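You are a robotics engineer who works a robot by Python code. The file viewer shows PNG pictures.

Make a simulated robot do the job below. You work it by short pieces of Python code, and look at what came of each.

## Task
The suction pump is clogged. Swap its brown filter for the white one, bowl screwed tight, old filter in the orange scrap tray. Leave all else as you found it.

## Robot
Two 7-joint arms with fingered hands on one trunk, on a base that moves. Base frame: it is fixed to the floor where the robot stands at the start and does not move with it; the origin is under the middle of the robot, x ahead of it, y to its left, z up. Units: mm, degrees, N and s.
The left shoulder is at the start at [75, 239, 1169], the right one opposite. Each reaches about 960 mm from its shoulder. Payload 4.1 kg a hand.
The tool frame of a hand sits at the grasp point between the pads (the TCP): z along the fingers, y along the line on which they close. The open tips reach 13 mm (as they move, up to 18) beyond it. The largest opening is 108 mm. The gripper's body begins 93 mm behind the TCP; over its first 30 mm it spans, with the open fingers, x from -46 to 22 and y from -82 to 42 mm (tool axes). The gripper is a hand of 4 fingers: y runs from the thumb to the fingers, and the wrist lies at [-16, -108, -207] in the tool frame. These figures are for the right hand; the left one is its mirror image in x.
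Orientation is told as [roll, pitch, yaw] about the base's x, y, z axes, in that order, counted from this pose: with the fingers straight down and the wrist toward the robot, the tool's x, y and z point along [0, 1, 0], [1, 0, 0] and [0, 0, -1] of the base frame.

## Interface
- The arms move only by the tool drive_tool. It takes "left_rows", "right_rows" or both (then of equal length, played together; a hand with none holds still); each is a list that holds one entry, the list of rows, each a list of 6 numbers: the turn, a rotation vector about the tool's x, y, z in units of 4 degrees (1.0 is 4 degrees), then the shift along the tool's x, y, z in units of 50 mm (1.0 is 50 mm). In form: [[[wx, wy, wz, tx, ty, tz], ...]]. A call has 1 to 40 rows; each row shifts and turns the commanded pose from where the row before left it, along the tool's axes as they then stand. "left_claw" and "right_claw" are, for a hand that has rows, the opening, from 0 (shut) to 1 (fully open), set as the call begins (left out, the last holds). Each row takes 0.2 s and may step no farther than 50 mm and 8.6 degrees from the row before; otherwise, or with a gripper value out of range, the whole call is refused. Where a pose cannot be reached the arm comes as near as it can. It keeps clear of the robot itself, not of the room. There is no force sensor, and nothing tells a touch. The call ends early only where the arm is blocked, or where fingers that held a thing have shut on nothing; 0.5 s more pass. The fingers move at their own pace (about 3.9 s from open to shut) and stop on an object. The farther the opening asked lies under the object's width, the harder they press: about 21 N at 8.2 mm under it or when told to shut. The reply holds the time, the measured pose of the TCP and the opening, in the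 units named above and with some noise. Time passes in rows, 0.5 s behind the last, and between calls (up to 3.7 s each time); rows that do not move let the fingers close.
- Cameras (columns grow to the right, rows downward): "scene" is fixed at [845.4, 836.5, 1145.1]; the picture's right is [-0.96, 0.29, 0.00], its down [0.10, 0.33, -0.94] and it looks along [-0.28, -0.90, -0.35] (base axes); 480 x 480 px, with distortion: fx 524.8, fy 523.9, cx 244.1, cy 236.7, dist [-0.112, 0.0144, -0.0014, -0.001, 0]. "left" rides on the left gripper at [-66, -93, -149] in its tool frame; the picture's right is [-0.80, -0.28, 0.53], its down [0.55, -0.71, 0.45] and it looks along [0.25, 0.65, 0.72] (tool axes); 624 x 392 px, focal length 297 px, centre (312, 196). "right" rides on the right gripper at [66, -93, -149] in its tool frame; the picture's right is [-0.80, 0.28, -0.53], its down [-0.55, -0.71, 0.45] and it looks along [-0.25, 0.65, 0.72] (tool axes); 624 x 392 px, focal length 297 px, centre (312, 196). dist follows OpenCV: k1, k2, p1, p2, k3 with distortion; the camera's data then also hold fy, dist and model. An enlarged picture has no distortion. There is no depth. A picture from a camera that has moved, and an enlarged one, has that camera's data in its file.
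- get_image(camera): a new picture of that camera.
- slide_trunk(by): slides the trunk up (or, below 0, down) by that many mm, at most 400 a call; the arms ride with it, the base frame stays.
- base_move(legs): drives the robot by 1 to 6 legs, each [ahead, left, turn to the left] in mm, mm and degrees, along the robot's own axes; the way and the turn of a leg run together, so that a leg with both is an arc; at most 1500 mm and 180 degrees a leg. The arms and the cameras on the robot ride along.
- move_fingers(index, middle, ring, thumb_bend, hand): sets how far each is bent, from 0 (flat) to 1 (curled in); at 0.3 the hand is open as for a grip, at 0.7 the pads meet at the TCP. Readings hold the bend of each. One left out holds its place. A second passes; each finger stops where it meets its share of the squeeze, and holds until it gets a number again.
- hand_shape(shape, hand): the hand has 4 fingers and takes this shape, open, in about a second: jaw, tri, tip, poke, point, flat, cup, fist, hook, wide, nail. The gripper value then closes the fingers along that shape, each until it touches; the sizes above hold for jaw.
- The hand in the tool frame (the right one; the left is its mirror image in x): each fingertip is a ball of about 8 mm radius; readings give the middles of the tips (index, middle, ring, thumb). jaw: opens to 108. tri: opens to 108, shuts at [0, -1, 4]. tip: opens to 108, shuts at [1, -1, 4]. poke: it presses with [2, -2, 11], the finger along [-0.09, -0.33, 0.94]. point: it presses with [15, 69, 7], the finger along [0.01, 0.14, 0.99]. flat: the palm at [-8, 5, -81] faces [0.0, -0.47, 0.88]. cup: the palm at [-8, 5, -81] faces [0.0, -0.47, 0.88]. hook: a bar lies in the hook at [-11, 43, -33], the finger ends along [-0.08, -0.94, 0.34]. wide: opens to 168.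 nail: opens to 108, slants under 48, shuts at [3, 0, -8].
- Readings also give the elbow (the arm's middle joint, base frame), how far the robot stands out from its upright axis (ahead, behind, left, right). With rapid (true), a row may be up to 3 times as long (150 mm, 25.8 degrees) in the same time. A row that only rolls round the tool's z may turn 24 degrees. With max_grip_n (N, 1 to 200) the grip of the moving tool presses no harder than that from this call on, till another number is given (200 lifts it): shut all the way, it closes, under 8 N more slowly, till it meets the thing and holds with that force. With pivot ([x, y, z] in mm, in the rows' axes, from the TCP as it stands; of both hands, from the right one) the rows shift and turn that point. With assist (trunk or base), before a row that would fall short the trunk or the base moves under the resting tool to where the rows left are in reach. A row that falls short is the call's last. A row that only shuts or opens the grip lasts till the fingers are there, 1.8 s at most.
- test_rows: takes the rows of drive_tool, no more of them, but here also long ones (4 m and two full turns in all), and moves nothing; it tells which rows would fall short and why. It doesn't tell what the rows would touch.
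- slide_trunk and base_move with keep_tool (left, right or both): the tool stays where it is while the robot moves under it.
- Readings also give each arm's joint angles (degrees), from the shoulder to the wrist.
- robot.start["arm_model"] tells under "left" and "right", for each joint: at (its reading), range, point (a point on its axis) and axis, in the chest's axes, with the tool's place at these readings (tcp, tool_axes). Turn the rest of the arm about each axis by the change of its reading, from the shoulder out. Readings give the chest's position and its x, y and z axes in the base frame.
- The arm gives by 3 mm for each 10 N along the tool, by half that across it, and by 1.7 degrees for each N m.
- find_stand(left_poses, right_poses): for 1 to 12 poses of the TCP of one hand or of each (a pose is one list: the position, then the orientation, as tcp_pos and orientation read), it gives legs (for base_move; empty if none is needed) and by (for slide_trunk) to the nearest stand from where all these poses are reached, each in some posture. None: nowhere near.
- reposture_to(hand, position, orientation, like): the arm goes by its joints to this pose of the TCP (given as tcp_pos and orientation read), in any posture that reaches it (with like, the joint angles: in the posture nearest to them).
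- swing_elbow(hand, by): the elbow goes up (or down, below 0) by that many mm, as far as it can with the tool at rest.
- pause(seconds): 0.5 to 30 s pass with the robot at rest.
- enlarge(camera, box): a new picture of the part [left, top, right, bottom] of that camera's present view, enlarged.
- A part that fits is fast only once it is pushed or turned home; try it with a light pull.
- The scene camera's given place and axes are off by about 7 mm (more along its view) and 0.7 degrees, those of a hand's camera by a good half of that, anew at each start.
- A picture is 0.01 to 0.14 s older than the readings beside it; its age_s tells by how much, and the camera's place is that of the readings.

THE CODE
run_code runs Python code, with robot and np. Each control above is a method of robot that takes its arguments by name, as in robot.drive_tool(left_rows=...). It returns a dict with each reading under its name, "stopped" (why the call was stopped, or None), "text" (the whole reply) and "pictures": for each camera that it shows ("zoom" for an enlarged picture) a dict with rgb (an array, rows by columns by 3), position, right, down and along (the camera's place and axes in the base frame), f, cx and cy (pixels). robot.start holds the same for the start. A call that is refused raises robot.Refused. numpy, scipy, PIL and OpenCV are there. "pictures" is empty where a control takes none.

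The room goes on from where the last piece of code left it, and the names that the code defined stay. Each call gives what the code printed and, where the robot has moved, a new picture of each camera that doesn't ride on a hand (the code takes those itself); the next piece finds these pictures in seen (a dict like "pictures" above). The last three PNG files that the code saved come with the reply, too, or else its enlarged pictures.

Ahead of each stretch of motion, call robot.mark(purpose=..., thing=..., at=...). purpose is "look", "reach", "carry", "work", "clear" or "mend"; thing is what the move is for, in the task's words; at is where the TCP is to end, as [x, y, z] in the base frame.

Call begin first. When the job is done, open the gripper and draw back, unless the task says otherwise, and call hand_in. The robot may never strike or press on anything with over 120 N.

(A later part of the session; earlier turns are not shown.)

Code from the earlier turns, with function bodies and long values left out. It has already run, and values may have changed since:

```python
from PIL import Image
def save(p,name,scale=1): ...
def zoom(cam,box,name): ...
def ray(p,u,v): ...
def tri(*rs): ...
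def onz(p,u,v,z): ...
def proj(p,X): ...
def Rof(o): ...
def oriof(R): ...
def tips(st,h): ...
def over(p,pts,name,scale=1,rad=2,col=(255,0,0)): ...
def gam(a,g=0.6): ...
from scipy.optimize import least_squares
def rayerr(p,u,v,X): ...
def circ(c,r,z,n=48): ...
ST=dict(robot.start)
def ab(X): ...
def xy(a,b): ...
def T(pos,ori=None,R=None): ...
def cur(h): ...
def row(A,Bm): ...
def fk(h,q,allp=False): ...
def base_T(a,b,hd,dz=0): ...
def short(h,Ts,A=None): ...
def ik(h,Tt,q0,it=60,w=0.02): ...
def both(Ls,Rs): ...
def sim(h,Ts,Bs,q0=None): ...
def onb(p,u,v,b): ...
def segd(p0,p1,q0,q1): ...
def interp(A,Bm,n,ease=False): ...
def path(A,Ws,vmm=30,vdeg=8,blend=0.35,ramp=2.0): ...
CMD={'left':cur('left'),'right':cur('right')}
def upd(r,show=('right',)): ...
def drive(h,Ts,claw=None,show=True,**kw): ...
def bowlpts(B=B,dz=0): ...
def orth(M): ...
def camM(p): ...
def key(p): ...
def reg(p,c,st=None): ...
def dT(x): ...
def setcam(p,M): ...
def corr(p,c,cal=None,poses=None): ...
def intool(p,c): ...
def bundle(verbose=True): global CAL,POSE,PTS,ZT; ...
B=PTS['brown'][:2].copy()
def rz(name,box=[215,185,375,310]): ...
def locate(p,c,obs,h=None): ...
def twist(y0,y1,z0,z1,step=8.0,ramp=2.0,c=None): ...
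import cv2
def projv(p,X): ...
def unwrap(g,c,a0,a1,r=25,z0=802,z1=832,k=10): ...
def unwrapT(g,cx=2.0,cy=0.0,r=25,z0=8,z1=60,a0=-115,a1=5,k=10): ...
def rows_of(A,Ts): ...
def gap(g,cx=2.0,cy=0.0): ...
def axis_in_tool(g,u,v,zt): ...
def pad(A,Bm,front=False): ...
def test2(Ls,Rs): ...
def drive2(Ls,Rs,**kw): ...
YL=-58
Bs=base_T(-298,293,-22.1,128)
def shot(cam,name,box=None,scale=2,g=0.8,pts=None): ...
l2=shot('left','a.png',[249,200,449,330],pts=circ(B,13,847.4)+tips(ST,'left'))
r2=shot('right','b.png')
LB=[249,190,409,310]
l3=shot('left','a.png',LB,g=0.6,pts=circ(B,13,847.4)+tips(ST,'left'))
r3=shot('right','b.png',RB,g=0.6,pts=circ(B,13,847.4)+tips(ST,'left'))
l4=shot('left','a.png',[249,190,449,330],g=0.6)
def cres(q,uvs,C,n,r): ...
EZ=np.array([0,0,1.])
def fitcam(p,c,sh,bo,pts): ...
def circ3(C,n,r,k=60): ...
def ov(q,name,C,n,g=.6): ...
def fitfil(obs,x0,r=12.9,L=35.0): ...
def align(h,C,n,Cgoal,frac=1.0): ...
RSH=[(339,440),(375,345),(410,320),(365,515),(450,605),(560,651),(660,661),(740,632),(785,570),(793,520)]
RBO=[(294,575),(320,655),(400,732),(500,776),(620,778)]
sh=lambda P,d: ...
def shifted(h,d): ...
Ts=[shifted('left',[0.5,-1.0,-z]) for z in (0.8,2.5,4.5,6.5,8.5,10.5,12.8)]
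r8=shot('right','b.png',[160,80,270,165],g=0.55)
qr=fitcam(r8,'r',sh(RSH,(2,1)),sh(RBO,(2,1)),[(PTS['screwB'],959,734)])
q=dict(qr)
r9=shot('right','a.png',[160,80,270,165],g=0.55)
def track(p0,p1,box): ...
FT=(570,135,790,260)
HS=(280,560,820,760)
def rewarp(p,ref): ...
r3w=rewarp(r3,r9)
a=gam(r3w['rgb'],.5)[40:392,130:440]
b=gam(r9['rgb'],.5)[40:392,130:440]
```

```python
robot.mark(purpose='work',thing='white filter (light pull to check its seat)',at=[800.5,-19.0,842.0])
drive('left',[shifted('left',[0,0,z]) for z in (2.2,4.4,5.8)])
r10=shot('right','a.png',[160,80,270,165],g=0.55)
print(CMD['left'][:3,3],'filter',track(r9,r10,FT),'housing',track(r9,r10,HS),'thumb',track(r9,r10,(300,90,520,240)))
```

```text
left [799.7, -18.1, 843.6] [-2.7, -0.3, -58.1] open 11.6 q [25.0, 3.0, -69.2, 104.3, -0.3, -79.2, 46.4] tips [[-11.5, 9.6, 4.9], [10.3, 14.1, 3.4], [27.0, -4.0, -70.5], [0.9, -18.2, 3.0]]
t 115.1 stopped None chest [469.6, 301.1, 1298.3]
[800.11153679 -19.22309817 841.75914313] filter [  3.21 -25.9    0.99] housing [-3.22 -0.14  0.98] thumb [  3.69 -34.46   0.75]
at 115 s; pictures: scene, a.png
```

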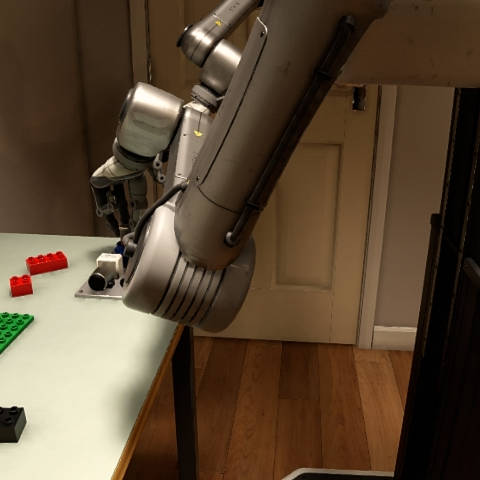

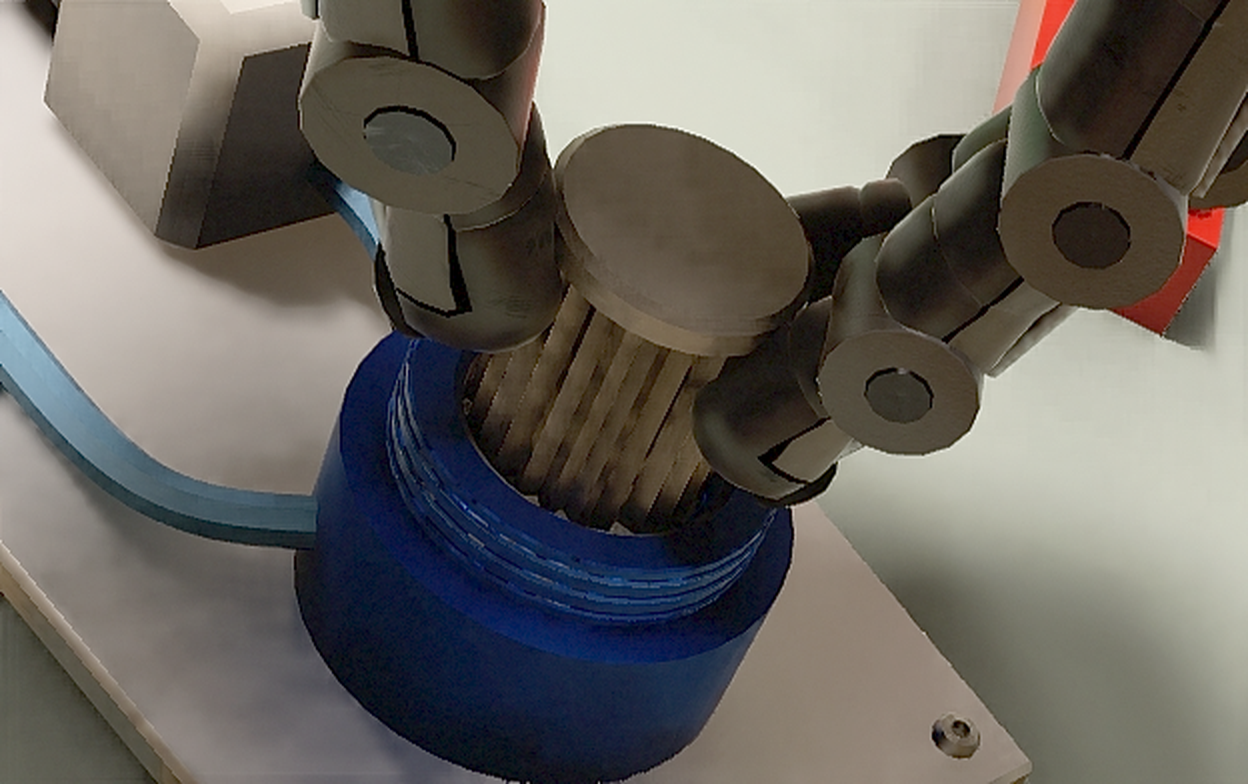

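```python
r2w=rewarp(r2,r9)
def blur(p,s): q=dict(p); q['rgb']=cv2.GaussianBlur(p['rgb'],(0,0),s); return q
print('housing',track(blur(r3w,2),r2w,HS),'filter',track(blur(r3w,2),r2w,(580,125,770,215)))
q2=fitcam(l2,'l',[(780,333),(850,355),(910,410),(945,500),(925,605),(860,675),(790,692),(700,672),(640,620)],[(998,540),(975,635),(850,716)],[(PTS['screwB'],737,222),(PTS['screwF'],1187,419)])
q3=fitcam(l3,'l',[(760,279),(830,297),(900,355),(940,470),(915,600),(840,695),(740,724)],[(1020,540),(995,650),(830,760)],[(PTS['screwB'],720,166)])
for q,to in [(q2,[(665,335),(600,362),(560,450),(580,515),(650,549),(720,510),(750,430),(720,358)]),(q3,[(580,250),(500,282),(441,380),(678,360),(655,440),(640,272)])]:
    s=least_squares(lambda x:cres(q,to,np.r_[x,847.2],EZ,13),B); print((s.x-B).round(2),np.abs(s.fun).max().round(2))
l4w=rewarp(l4,l3)
Image.fromarray(np.hstack([gam(l3['rgb'],.5)[60:392,170:480],gam(l4w['rgb'],.5)[60:392,170:480]])).resize((1240,664),Image.LANCZOS).save('a.png')
```

```text
housing [ 4.39 -0.22  0.91] filter [-8.85 -1.69  0.96]
l cam shift [ 1.12 -0.25 -0.31] rms 2.06
l cam shift [ 1.08 -0.74  0.02] rms 2.29
[0.35 0.04] 0.56
[-0.13 -0.34] 0.17
at 115 s; pictures: a.png
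```

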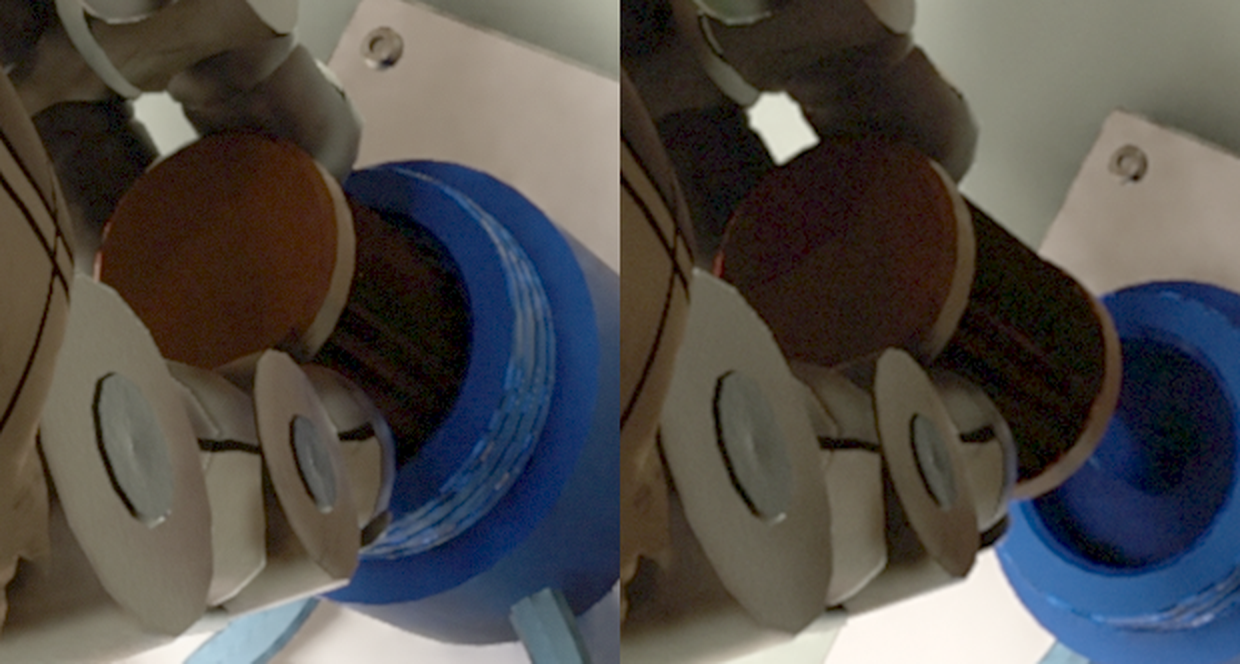

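```python
robot.mark(purpose='work',thing='white filter (lift clear and press home again)',at=[800.2,-19.2,838.0])
drive('left',[shifted('left',[0,-0.4,z]) for z in (2.5,6,8.5,8.5,6.5,4,1.5,-1,-3.2)],claw=0.0,max_grip_n=200)
r11=shot('right','a.png',[160,80,270,165],g=0.55)
d=track(r9,r11,FT)-track(r9,r11,HS); print('filter vs seated',d)
if abs(d[1])<14:
    drive('left',[shifted('left',[0,0,-z]) for z in (2,4,6,7.5,8.5,8.5)])
    r12=shot('right','b.png',[160,80,270,165],g=0.55)
    print(CMD['left'][:3,3],'filter',track(r9,r12,FT),'housing',track(r9,r12,HS),'thumb',track(r9,r12,(300,90,520,240)))
```

```text
left [801.8, -20.4, 840.3] [-2.8, -0.4, -58.1] open 11.6 q [24.8, 2.9, -69.2, 103.6, -0.4, -78.5, 46.3] tips [[-11.5, 9.6, 4.9], [10.3, 14.1, 3.4], [27.0, -4.0, -70.5], [0.9, -18.2, 3.0]]
t 117.4 stopped None chest [469.4, 301.5, 1298.4]
filter vs seated [4.11 0.2  0.01]
left [800.8, -20.8, 837.5] [-2.8, -0.7, -58.2] open 12.1 q [24.7, 2.9, -69.1, 103.1, -0.5, -77.8, 46.3] tips [[-9.5, 8.7, 3.8], [10.2, 11.6, 2.8], [27.0, -4.0, -70.5], [0.9, -18.2, 3.0]]
t 119.1 stopped None chest [469.2, 302.2, 1297.0]
[800.11153679 -19.62309817 830.05914313] filter [5.09 0.48 0.99] housing [ 2.04 -1.34  0.98] thumb [13.77 16.31  0.81]
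at 119 s; pictures: scene, a.png, b.png
```

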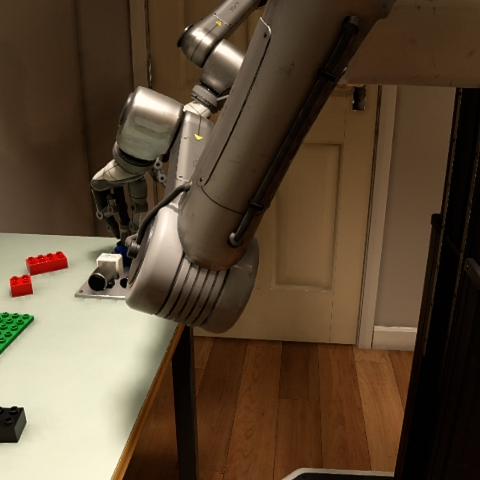

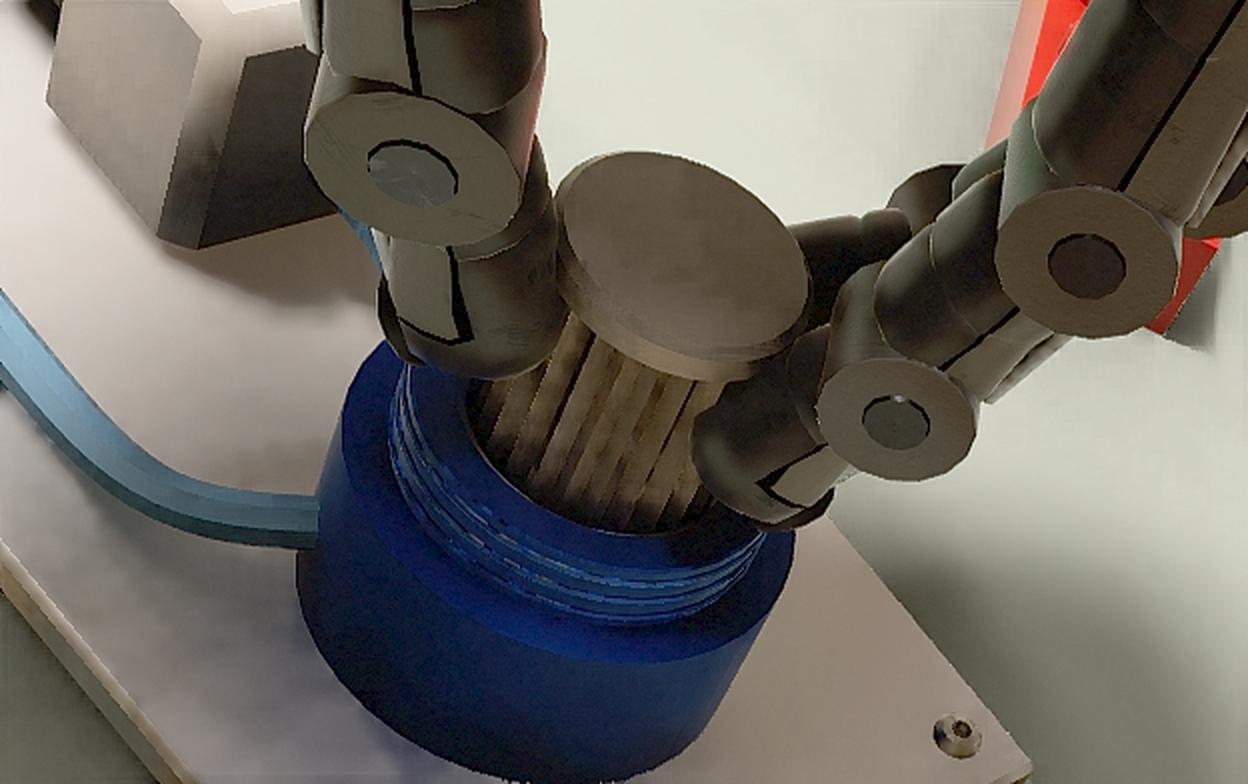

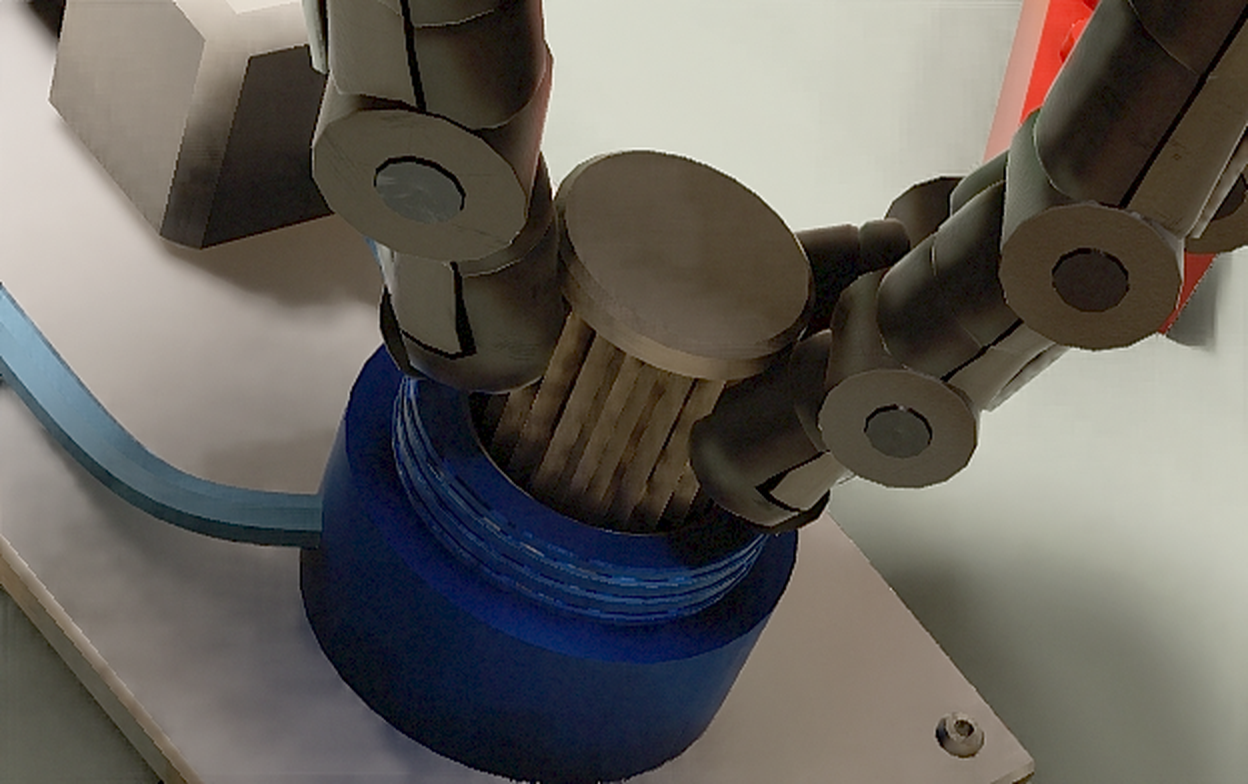

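```python
robot.mark(purpose='work',thing='white filter (light pull to check its seat)',at=[800.2,-19.6,840.0])
drive('left',[shifted('left',[0,0,z]) for z in (2.5,5,6.6)])
r13=shot('right','a.png',[160,80,270,165],g=0.55)
print('filter',track(r12,r13,FT),'housing',track(r12,r13,HS),'thumb',track(r12,r13,(300,90,520,240)))
drive('left',[CMD['left']]+[shifted('left',[0,0,z]) for z in (1,2,2.6)],claw=0.0,max_grip_n=1.5)
r14=shot('right','b.png',[160,80,270,165],g=0.55)
print(CMD['left'][:3,3],'filter',track(r13,r14,FT),'housing',track(r13,r14,HS),'thumb',track(r13,r14,(300,90,520,240)))
```

```text
left [800.6, -20.3, 838.9] [-2.8, -0.4, -58.3] open 12.1 q [24.7, 2.8, -69.1, 103.4, -0.5, -78.3, 46.2] tips [[-9.5, 8.7, 3.8], [10.2, 11.6, 2.8], [27.0, -4.0, -70.5], [0.9, -18.2, 3.0]]
t 120.2 stopped None chest [469.6, 301.7, 1297.5]
filter [-4.22  1.89  1.  ] housing [-4.41  1.88  0.98] thumb [-3.1  -6.36  0.87]
left [801.7, -21.9, 839.4] [-2.9, -0.3, -58.1] open 13.8 q [24.7, 2.8, -69.1, 103.6, -0.5, -78.5, 46.2] tips [[-10.2, 10.3, 5.4], [10.2, 13.8, 3.6], [27.3, -5.6, -66.1], [0.4, -20.2, 3.3]]
t 121.5 stopped None chest [469.8, 301.2, 1297.5]
[800.11153679 -19.62309817 839.25914313] filter [-5.5  -3.74  0.99] housing [-0.06 -1.53  0.98] thumb [-24.3  -12.33   0.78]
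at 121 s; pictures: scene, a.png, b.png
```

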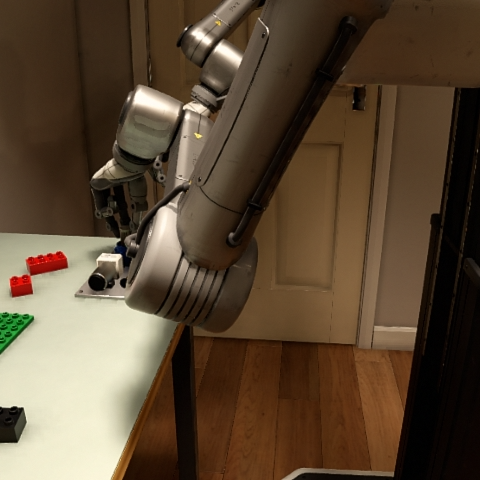

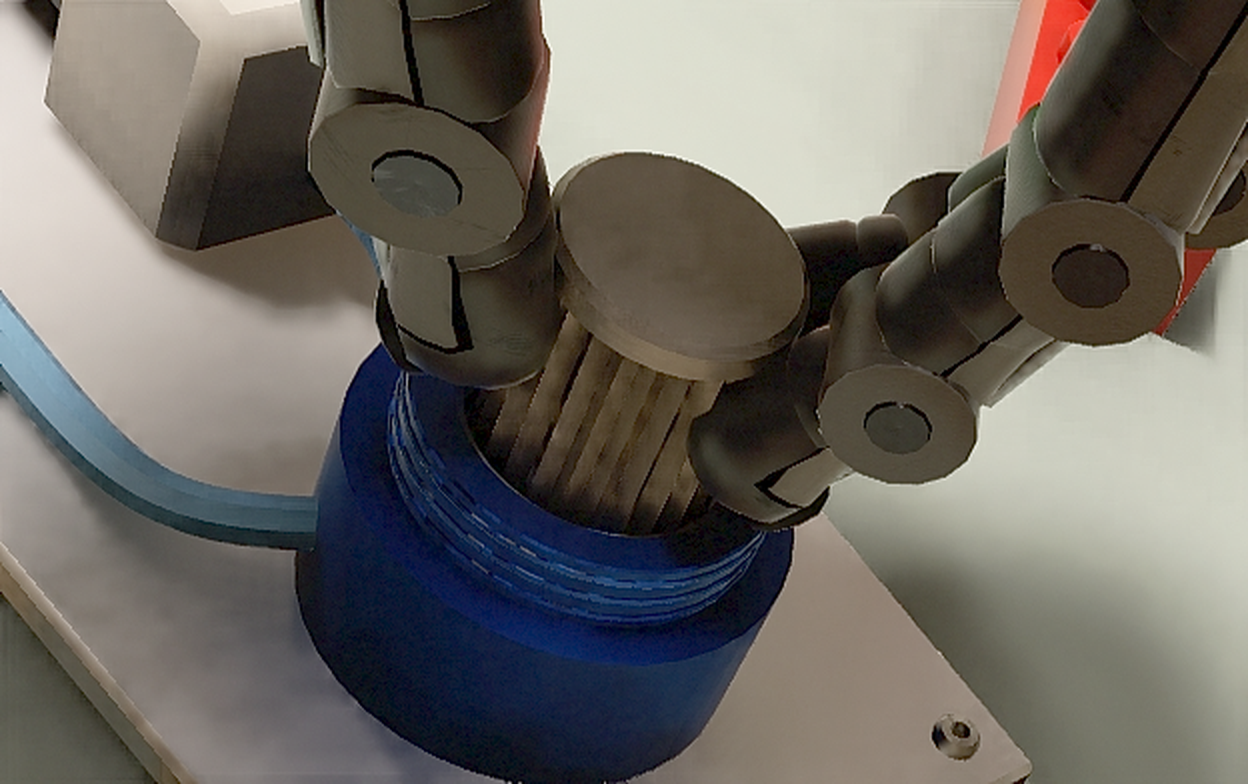

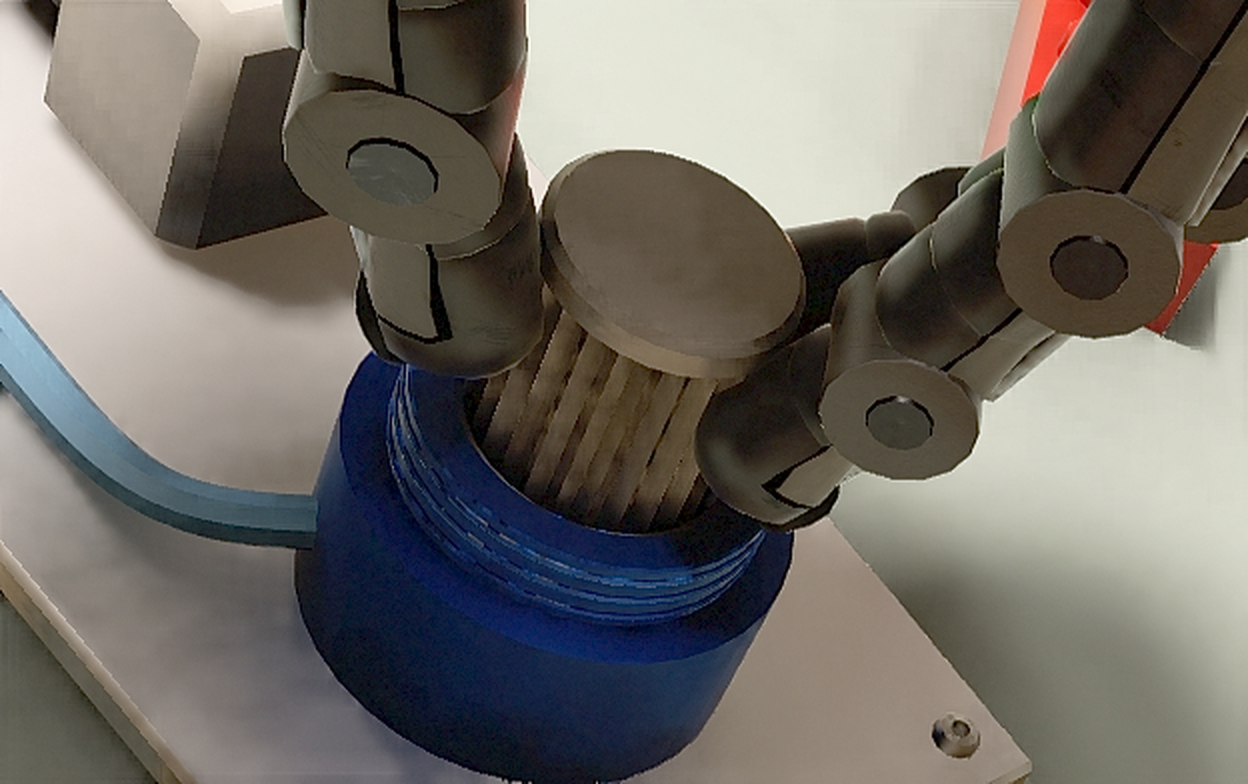

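```python
LREST=T([*xy(105,410),900],[0,0,-62])
Ls=[CMD['left']]*2+path(CMD['left'],[T([*(B+[-1,-2]),885],[0,0,YL]),LREST],vmm=[15,35],blend=0.3)
YA,YB=20.0,-240.0
Rs=[CMD['right']]*7+path(CMD['right'],[T([*B,895],[0,0,YA]),T([*B,880],[0,0,YA])],vmm=[26,10],blend=0.3)
print(len(Ls),len(Rs)); Ls,Rs=pad(Ls,Rs)
print([int(np.linalg.norm(a[:3,3]-b[:3,3])) for a,b in zip(Ls,Rs)])
more=[T([*B,843],[0,0,y]) for y in np.linspace(YA,YB,8)]+[T([*B,841],[0,0,y]) for y in np.linspace(YB,YA,12)]
print(test2(*pad(Ls,Rs+more)))
q=sim('right',more,Bs,ST['right_joint angles'])
```

```text
15 17
[161, 161, 160, 157, 154, 163, 189, 212, 227, 239, 251, 264, 277, 284, 288, 288, 288]
['every row is in reach']
[131. 123.] 843.0 [ 0.  0. 20.] q [  52.   64.  -85.  123. -150.   40. -128.] e 0.0 elb [  13. -246.] 1220.0 wr [62. 39.] 1050.0
[131. 123.] 843.0 [  0.   0. -17.] q [  42.   56.  -74.  130. -163.   76.  -96.] e 0.0 elb [   5. -223.] 1149.0 wr [25. 98.] 1050.0
[131. 123.] 843.0 [  0.   0. -54.] q [  49.   45.  -78.  125. -157.  104.  -61.] e 0.0 elb [  58. -157.] 1130.0 wr [ 31. 167.] 1050.0
[131. 123.] 843.0 [  0.   0. -91.] q [  59.   37.  -86.  111. -133.  111.  -22.] e 0.0 elb [109. -96.] 1155.0 wr [ 78. 219.] 1050.0
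[131. 123.] 843.0 [   0.    0. -129.] q [  64.   34.  -90.   97. -109.  105.    6.] e 0.0 elb [128. -74.] 1178.0 wr [147. 232.] 1050.0
[131. 123.] 843.0 [   0.    0. -166.] q [ 63.  37. -90.  88. -90.  97.  28.] e 0.0 elb [123. -92.] 1182.0 wr [209. 200.] 1050.0
[131. 123.] 843.0 [  0.   0. 157.] q [ 59.  43. -86.  85. -77.  86.  50.] e 0.0 elb [  98. -135.] 1176.0 wr [240. 138.] 1050.0
[131. 123.] 843.0 [  0.   0. 120.] q [ 52.  51. -80.  90. -71.  69.  74.] e 0.0 elb [  54. -188.] 1170.0 wr [227.  69.] 1050.0
[131. 123.] 841.0 [  0.   0. 120.] q [ 52.  51. -81.  89. -71.  69.  73.] e 0.0 elb [  54. -188.] 1169.0 wr [227.  69.] 1048.0
[131. 123.] 841.0 [  0.   0. 144.] q [ 57.  46. -86.  86. -73.  79.  58.] e 0.0 elb [  86. -153.] 1177.0 wr [240. 112.] 1048.0
[131. 123.] 841.0 [  0.   0. 167.] q [ 63.  41. -92.  85. -77.  86.  43.] e 0.0 elb [ 114. -117.] 1192.0 wr [236. 156.] 1048.0
[131. 123.] 841.0 [   0.    0. -169.] q [ 69.  37. -99.  87. -82.  89.  30.] e 0.0 elb [137. -82.] 1213.0 wr [214. 196.] 1048.0
[131. 123.] 841.0 [   0.    0. -145.] q [  75.   33. -106.   91.  -90.   89.   17.] e 0.0 elb [154. -51.] 1235.0 wr [178. 222.] 1048.0
[131. 123.] 841.0 [   0.    0. -122.] q [  79.   30. -111.   98.  -99.   88.    7.] e 0.0 elb [164. -24.] 1256.0 wr [134. 233.] 1048.0
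[131. 123.] 841.0 [  0.   0. -98.] q [  83.   28. -116.  105. -110.   86.   -2.] e 0.0 elb [171.  -5.] 1274.0 wr [ 90. 224.] 1048.0
[131. 123.] 841.0 [  0.   0. -75.] q [  86.   27. -121.  114. -124.   83.  -11.] e 0.0 elb [174.   5.] 1290.0 wr [ 53. 199.] 1048.0
[131. 123.] 841.0 [  0.   0. -51.] q [  88.   28. -125.  121. -140.   80.  -20.] e 0.0 elb [174.   1.] 1302.0 wr [ 29. 162.] 1048.0
[131. 123.] 841.0 [  0.   0. -27.] q [  88.   33. -129.  127. -157.   75.  -34.] e 0.0 elb [168. -29.] 1312.0 wr [ 22. 117.] 1048.0
[131. 123.] 841.0 [ 0.  0. -4.] q [  61.   58.  -96.  129. -164.   62.  -90.] e 0.1 elb [  59. -209.] 1229.0 wr [34. 74.] 1048.0
[131. 123.] 841.0 [ 0.  0. 20.] q [  62.   63.  -98.  124. -158.   38. -115.] e 0.0 elb [  46. -227.] 1252.0 wr [62. 39.] 1048.0
at 121 s; pictures: scene
```

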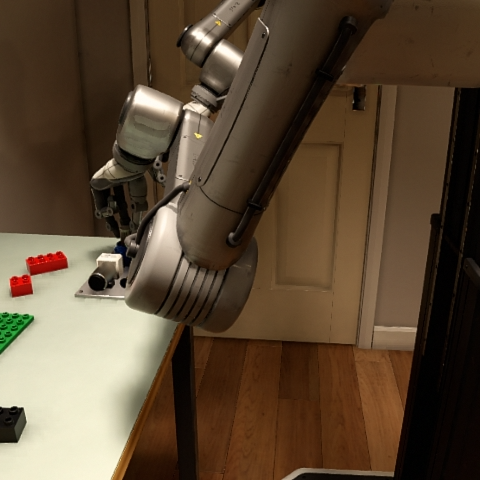

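```python
robot.mark(purpose='carry',thing='filter bowl back onto the pump (right hand), left hand clears',at=[float(B[0]),float(B[1]),845.0])
drive2(Ls,Rs,left_claw=0.45,right_claw=0.0,max_grip_n=200)
SB=[88,195,168,275]
s5=shot('scene','a.png',SB,scale=2,pts=circ(B,13,847.2))
g8=rz('b.png',[195,185,375,325])
l18=shot('left','c.png')
```

```text
left [885.2, 260.1, 901.0] [-0.2, -0.2, -61.9] open 48.4 q [10.9, 42.9, -52.3, 142.2, 15.5, -76.2, 32.8] tips [[-8.9, 32.5, 3.0], [8.8, 31.2, 4.5], [27.1, -6.6, -59.8], [2.3, -33.2, 2.8]]
right [800.8, -16.8, 880.1] [0.3, -0.1, 19.8] open 34.3 q [53.2, 68.5, -81.5, 126.7, -144.2, 41.3, -131.7] tips [[10.3, 24.1, 4.3], [-9.3, 23.4, 4.1], [-26.5, -3.9, -70.8], [-2.4, -27.7, 2.8]]
t 127.3 stopped None chest [470.7, 303.3, 1297.6]
at 127 s; pictures: scene, a.png, b.png, c.png
```

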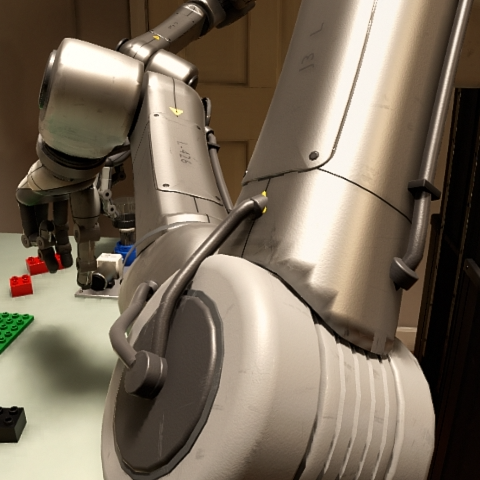

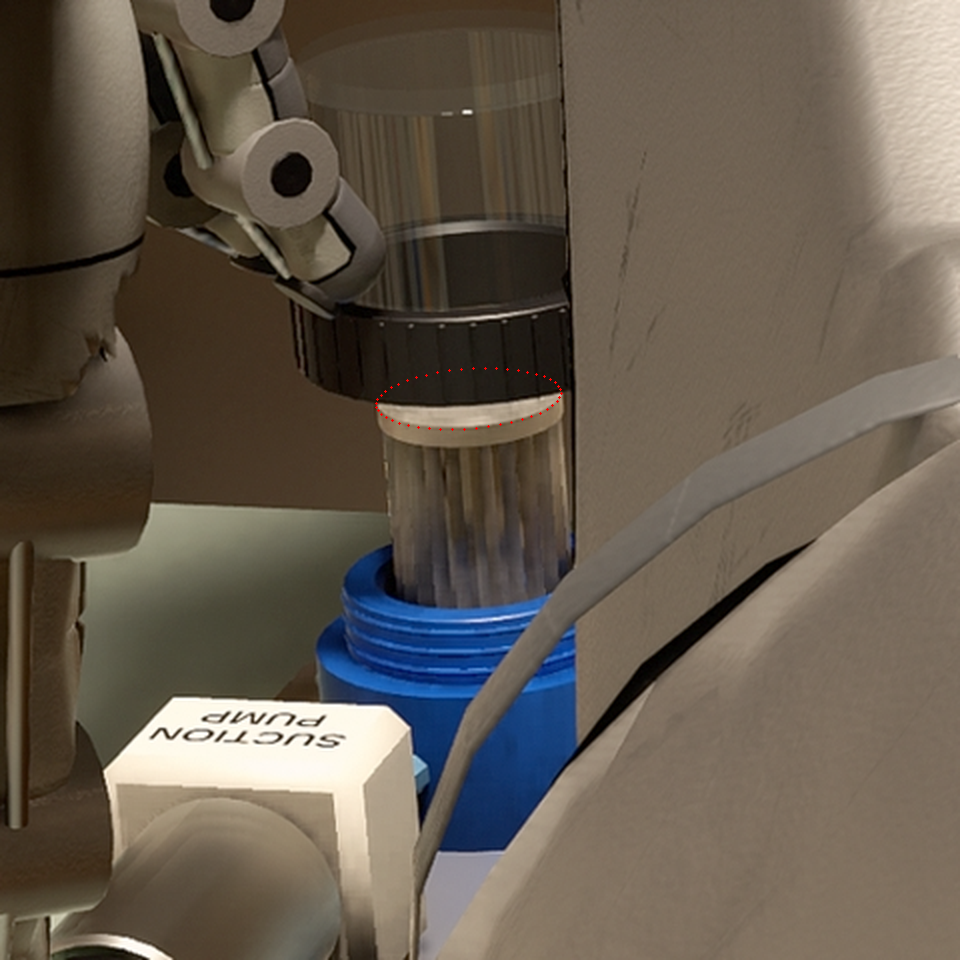

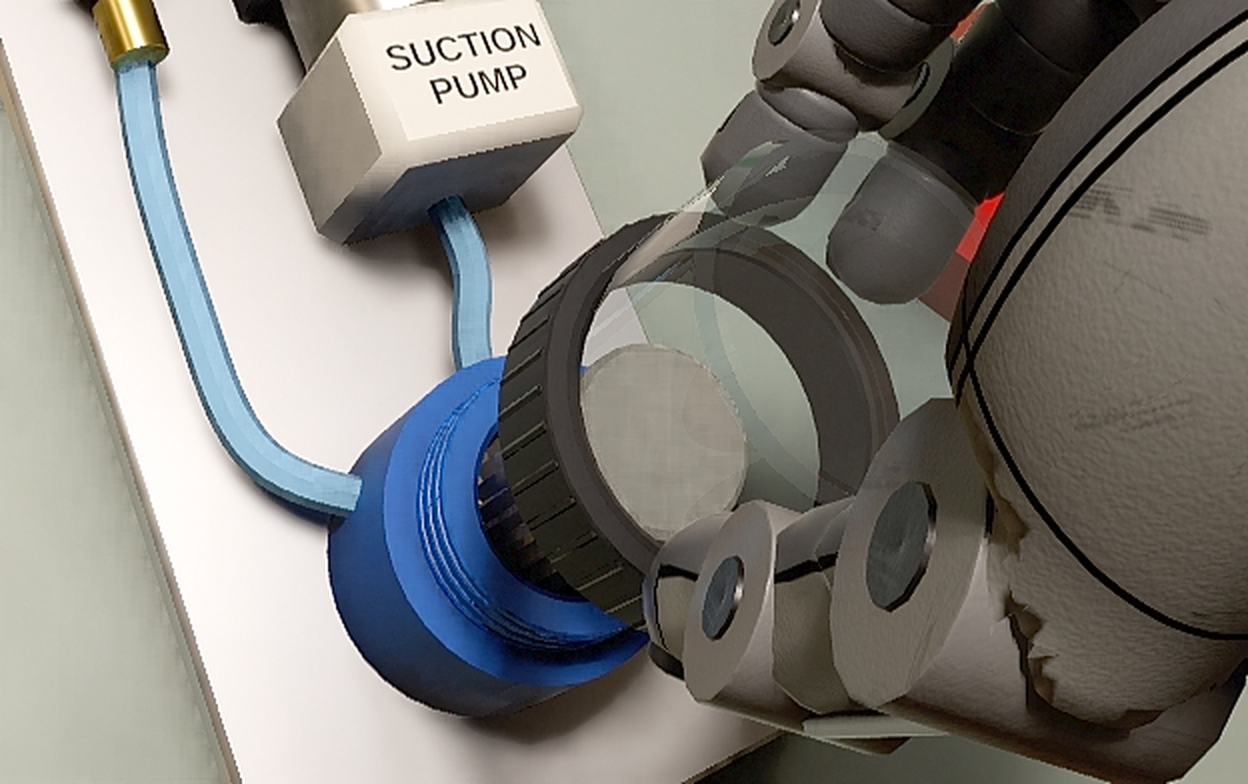

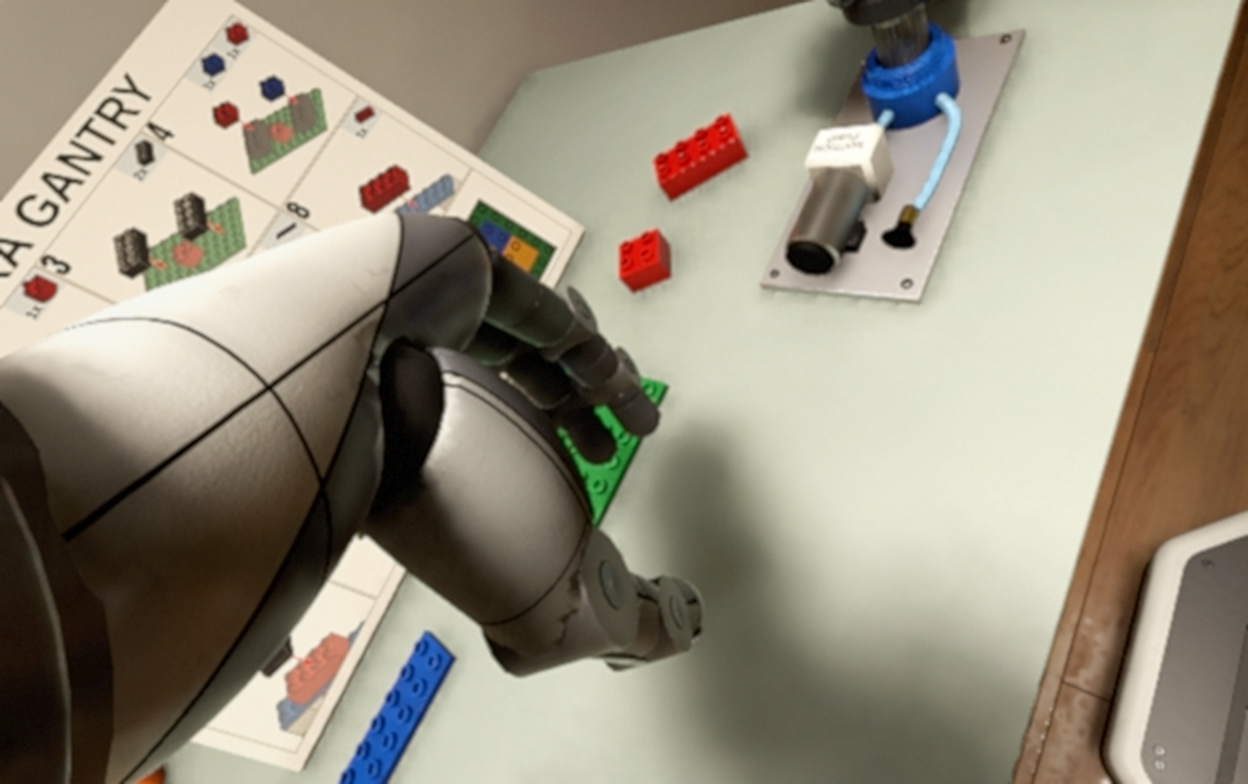

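```python
qr=fitcam(g8,'r',[(383,490),(395,430),(430,390),(470,364),(400,570),(450,640),(520,680),(580,682),(630,655)],[(328,545),(350,630),(400,688),(460,715),(520,710)],[])
qs=corr(s5,'s')
def fitring(obs,z0):
    def un(x): n=np.array([x[3],x[4],1.]); return x[:3],n/np.linalg.norm(n)
    def f(x):
        C,n=un(x); return np.concatenate([np.r_[cres(q,bo,C,n,24.9),cres(q,to,C+12*n,n,24.9)]/.15 for q,bo,to in obs]+[[(x[2]-z0)/2.0]])
    s=least_squares(f,np.r_[B,z0,0,0]); C,n=un(s.x); sd=np.sqrt(np.diag(np.linalg.inv(s.jac.T@s.jac)))
    print('ring bottom',C.round(2),'off',(C[:2]-B).round(2),'tilt',np.degrees(n[:2]).round(1),'rms',np.sqrt((s.fun**2).mean()).round(2),'sd',sd[:3].round(2),np.degrees(sd[3:]).round(1)); return C,n
RR=([(497,420),(505,475),(535,545),(585,600),(630,626)],[(680,211),(620,229),(830,275),(880,345),(900,425)])
C,n=fitring([(qr,*RR),(qs,[(300,373),(340,395),(400,405),(470,405),(540,398)],[(410,322),(470,320),(540,310),(480,219)])],853.5)
def ovr(q,name,C,n,g=.6):
    q=dict(q); q['rgb']=gam(q['rgb'],g); over(q,circ(B,23.5,811)+circ3(C,n,24.9)+circ3(C+12*n,n,24.9)+circ3(C+40*n,n,22),name,2,1)
ovr(qr,'a.png',C,n); ovr(qs,'b.png',C,n)
```

```text
r cam shift [ 0.9  -0.24 -2.57] rms 2.15
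ring bottom [799.89 -17.52 853.92] off [-2.58 -0.92] tilt [ 1.5 -1.8] rms 2.07 sd [0.08 0.09 0.08] [0.3 0.2]
at 127 s; pictures: a.png, b.png
```

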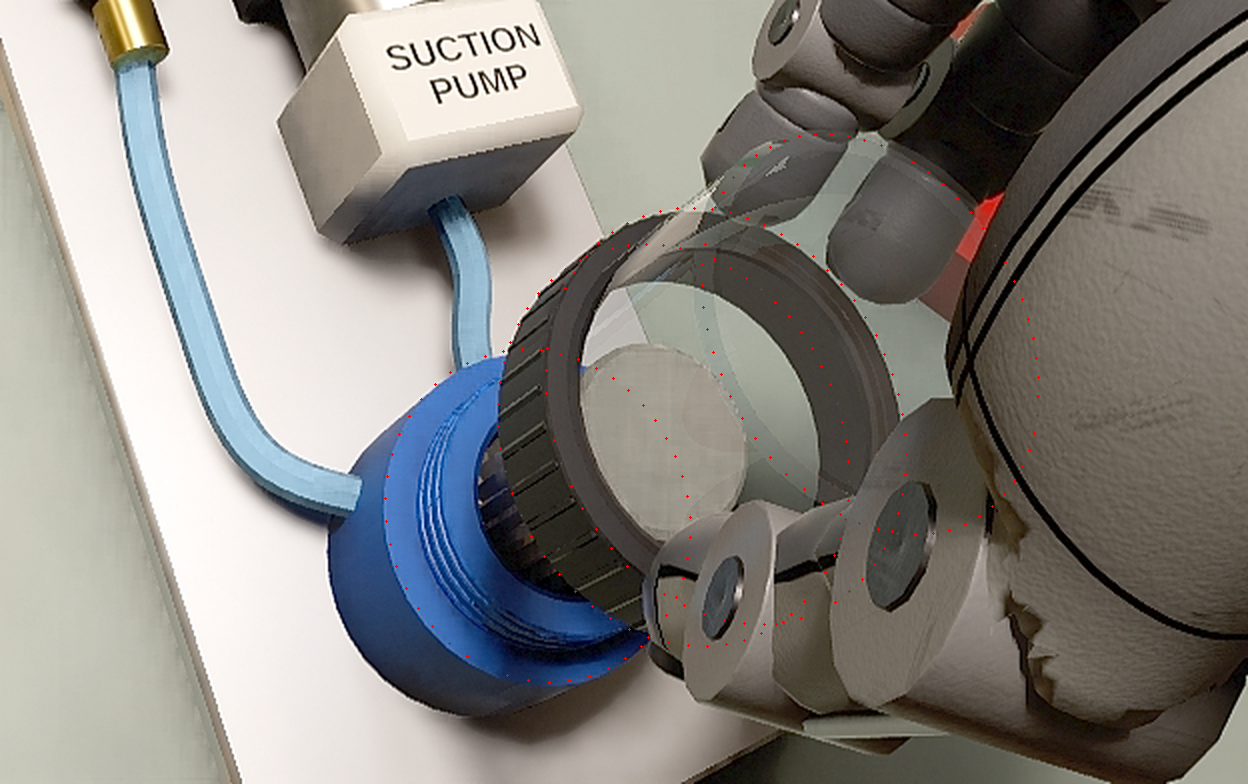

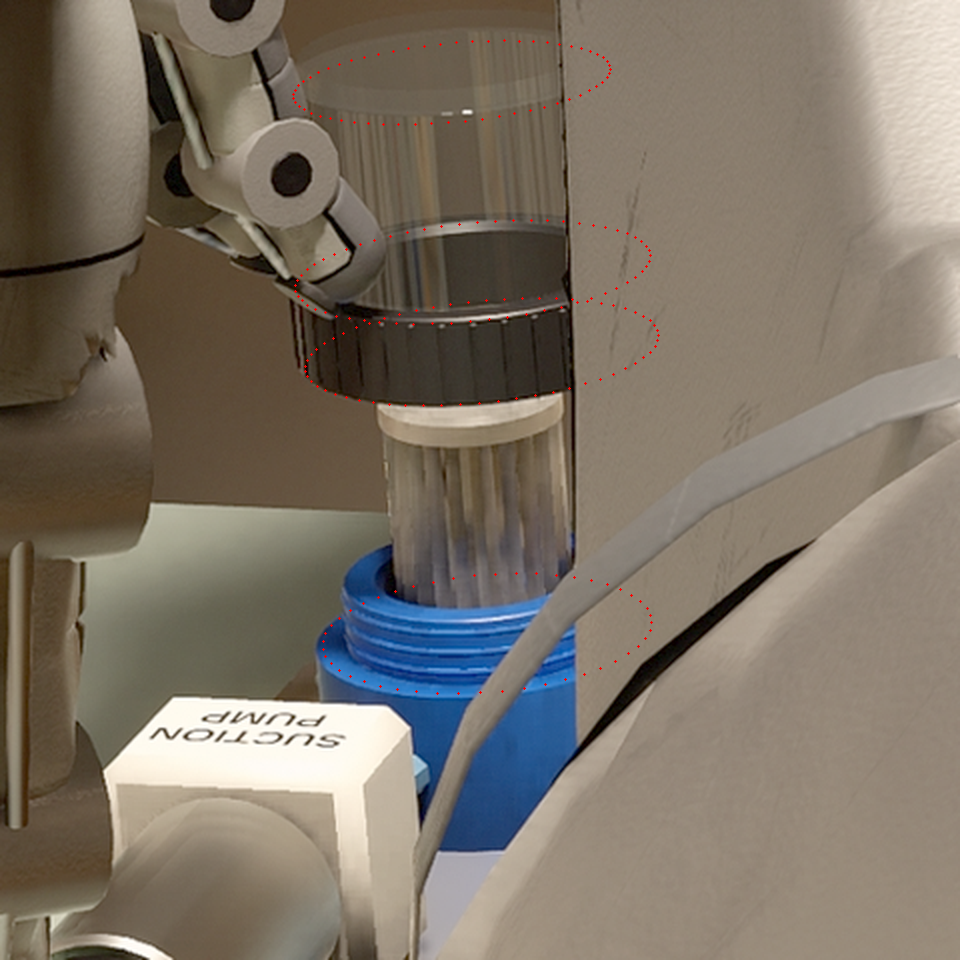

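```python
G=align('right',C+[0.4,0.2,0],n,[*B,823.0],0.5); print(G[:3,3],oriof(G[:3,:3]))
G1=G.copy(); G1[2,3]+=20
drive('right',path(CMD['right'],[G1,G],vmm=8))
SB=[88,212,168,292]
s6=shot('scene','a.png',SB,scale=2,pts=circ(B,25.1,823)+circ(B,25.1,835))
g9=rz('b.png',[195,185,375,325])
l19=shot('left','c.png',[400,0,500,63],pts=circ(B,25.1,823)+circ(B,23.5,811))
```

```text
[804.29626548 -15.4656716  849.09343598] [-1.12770296 -0.40595077 20.00399513]
right [803.0, -16.3, 850.4] [-0.6, -0.4, 19.8] open 34.3 q [49.6, 65.7, -81.3, 124.1, -149.4, 41.0, -130.8] tips [[10.3, 24.1, 4.3], [-9.3, 23.4, 4.1], [-26.5, -3.9, -70.8], [-2.4, -27.7, 2.8]]
t 129.0 stopped None chest [470.7, 303.3, 1297.6]
at 129 s; pictures: scene, a.png, b.png, c.png
```

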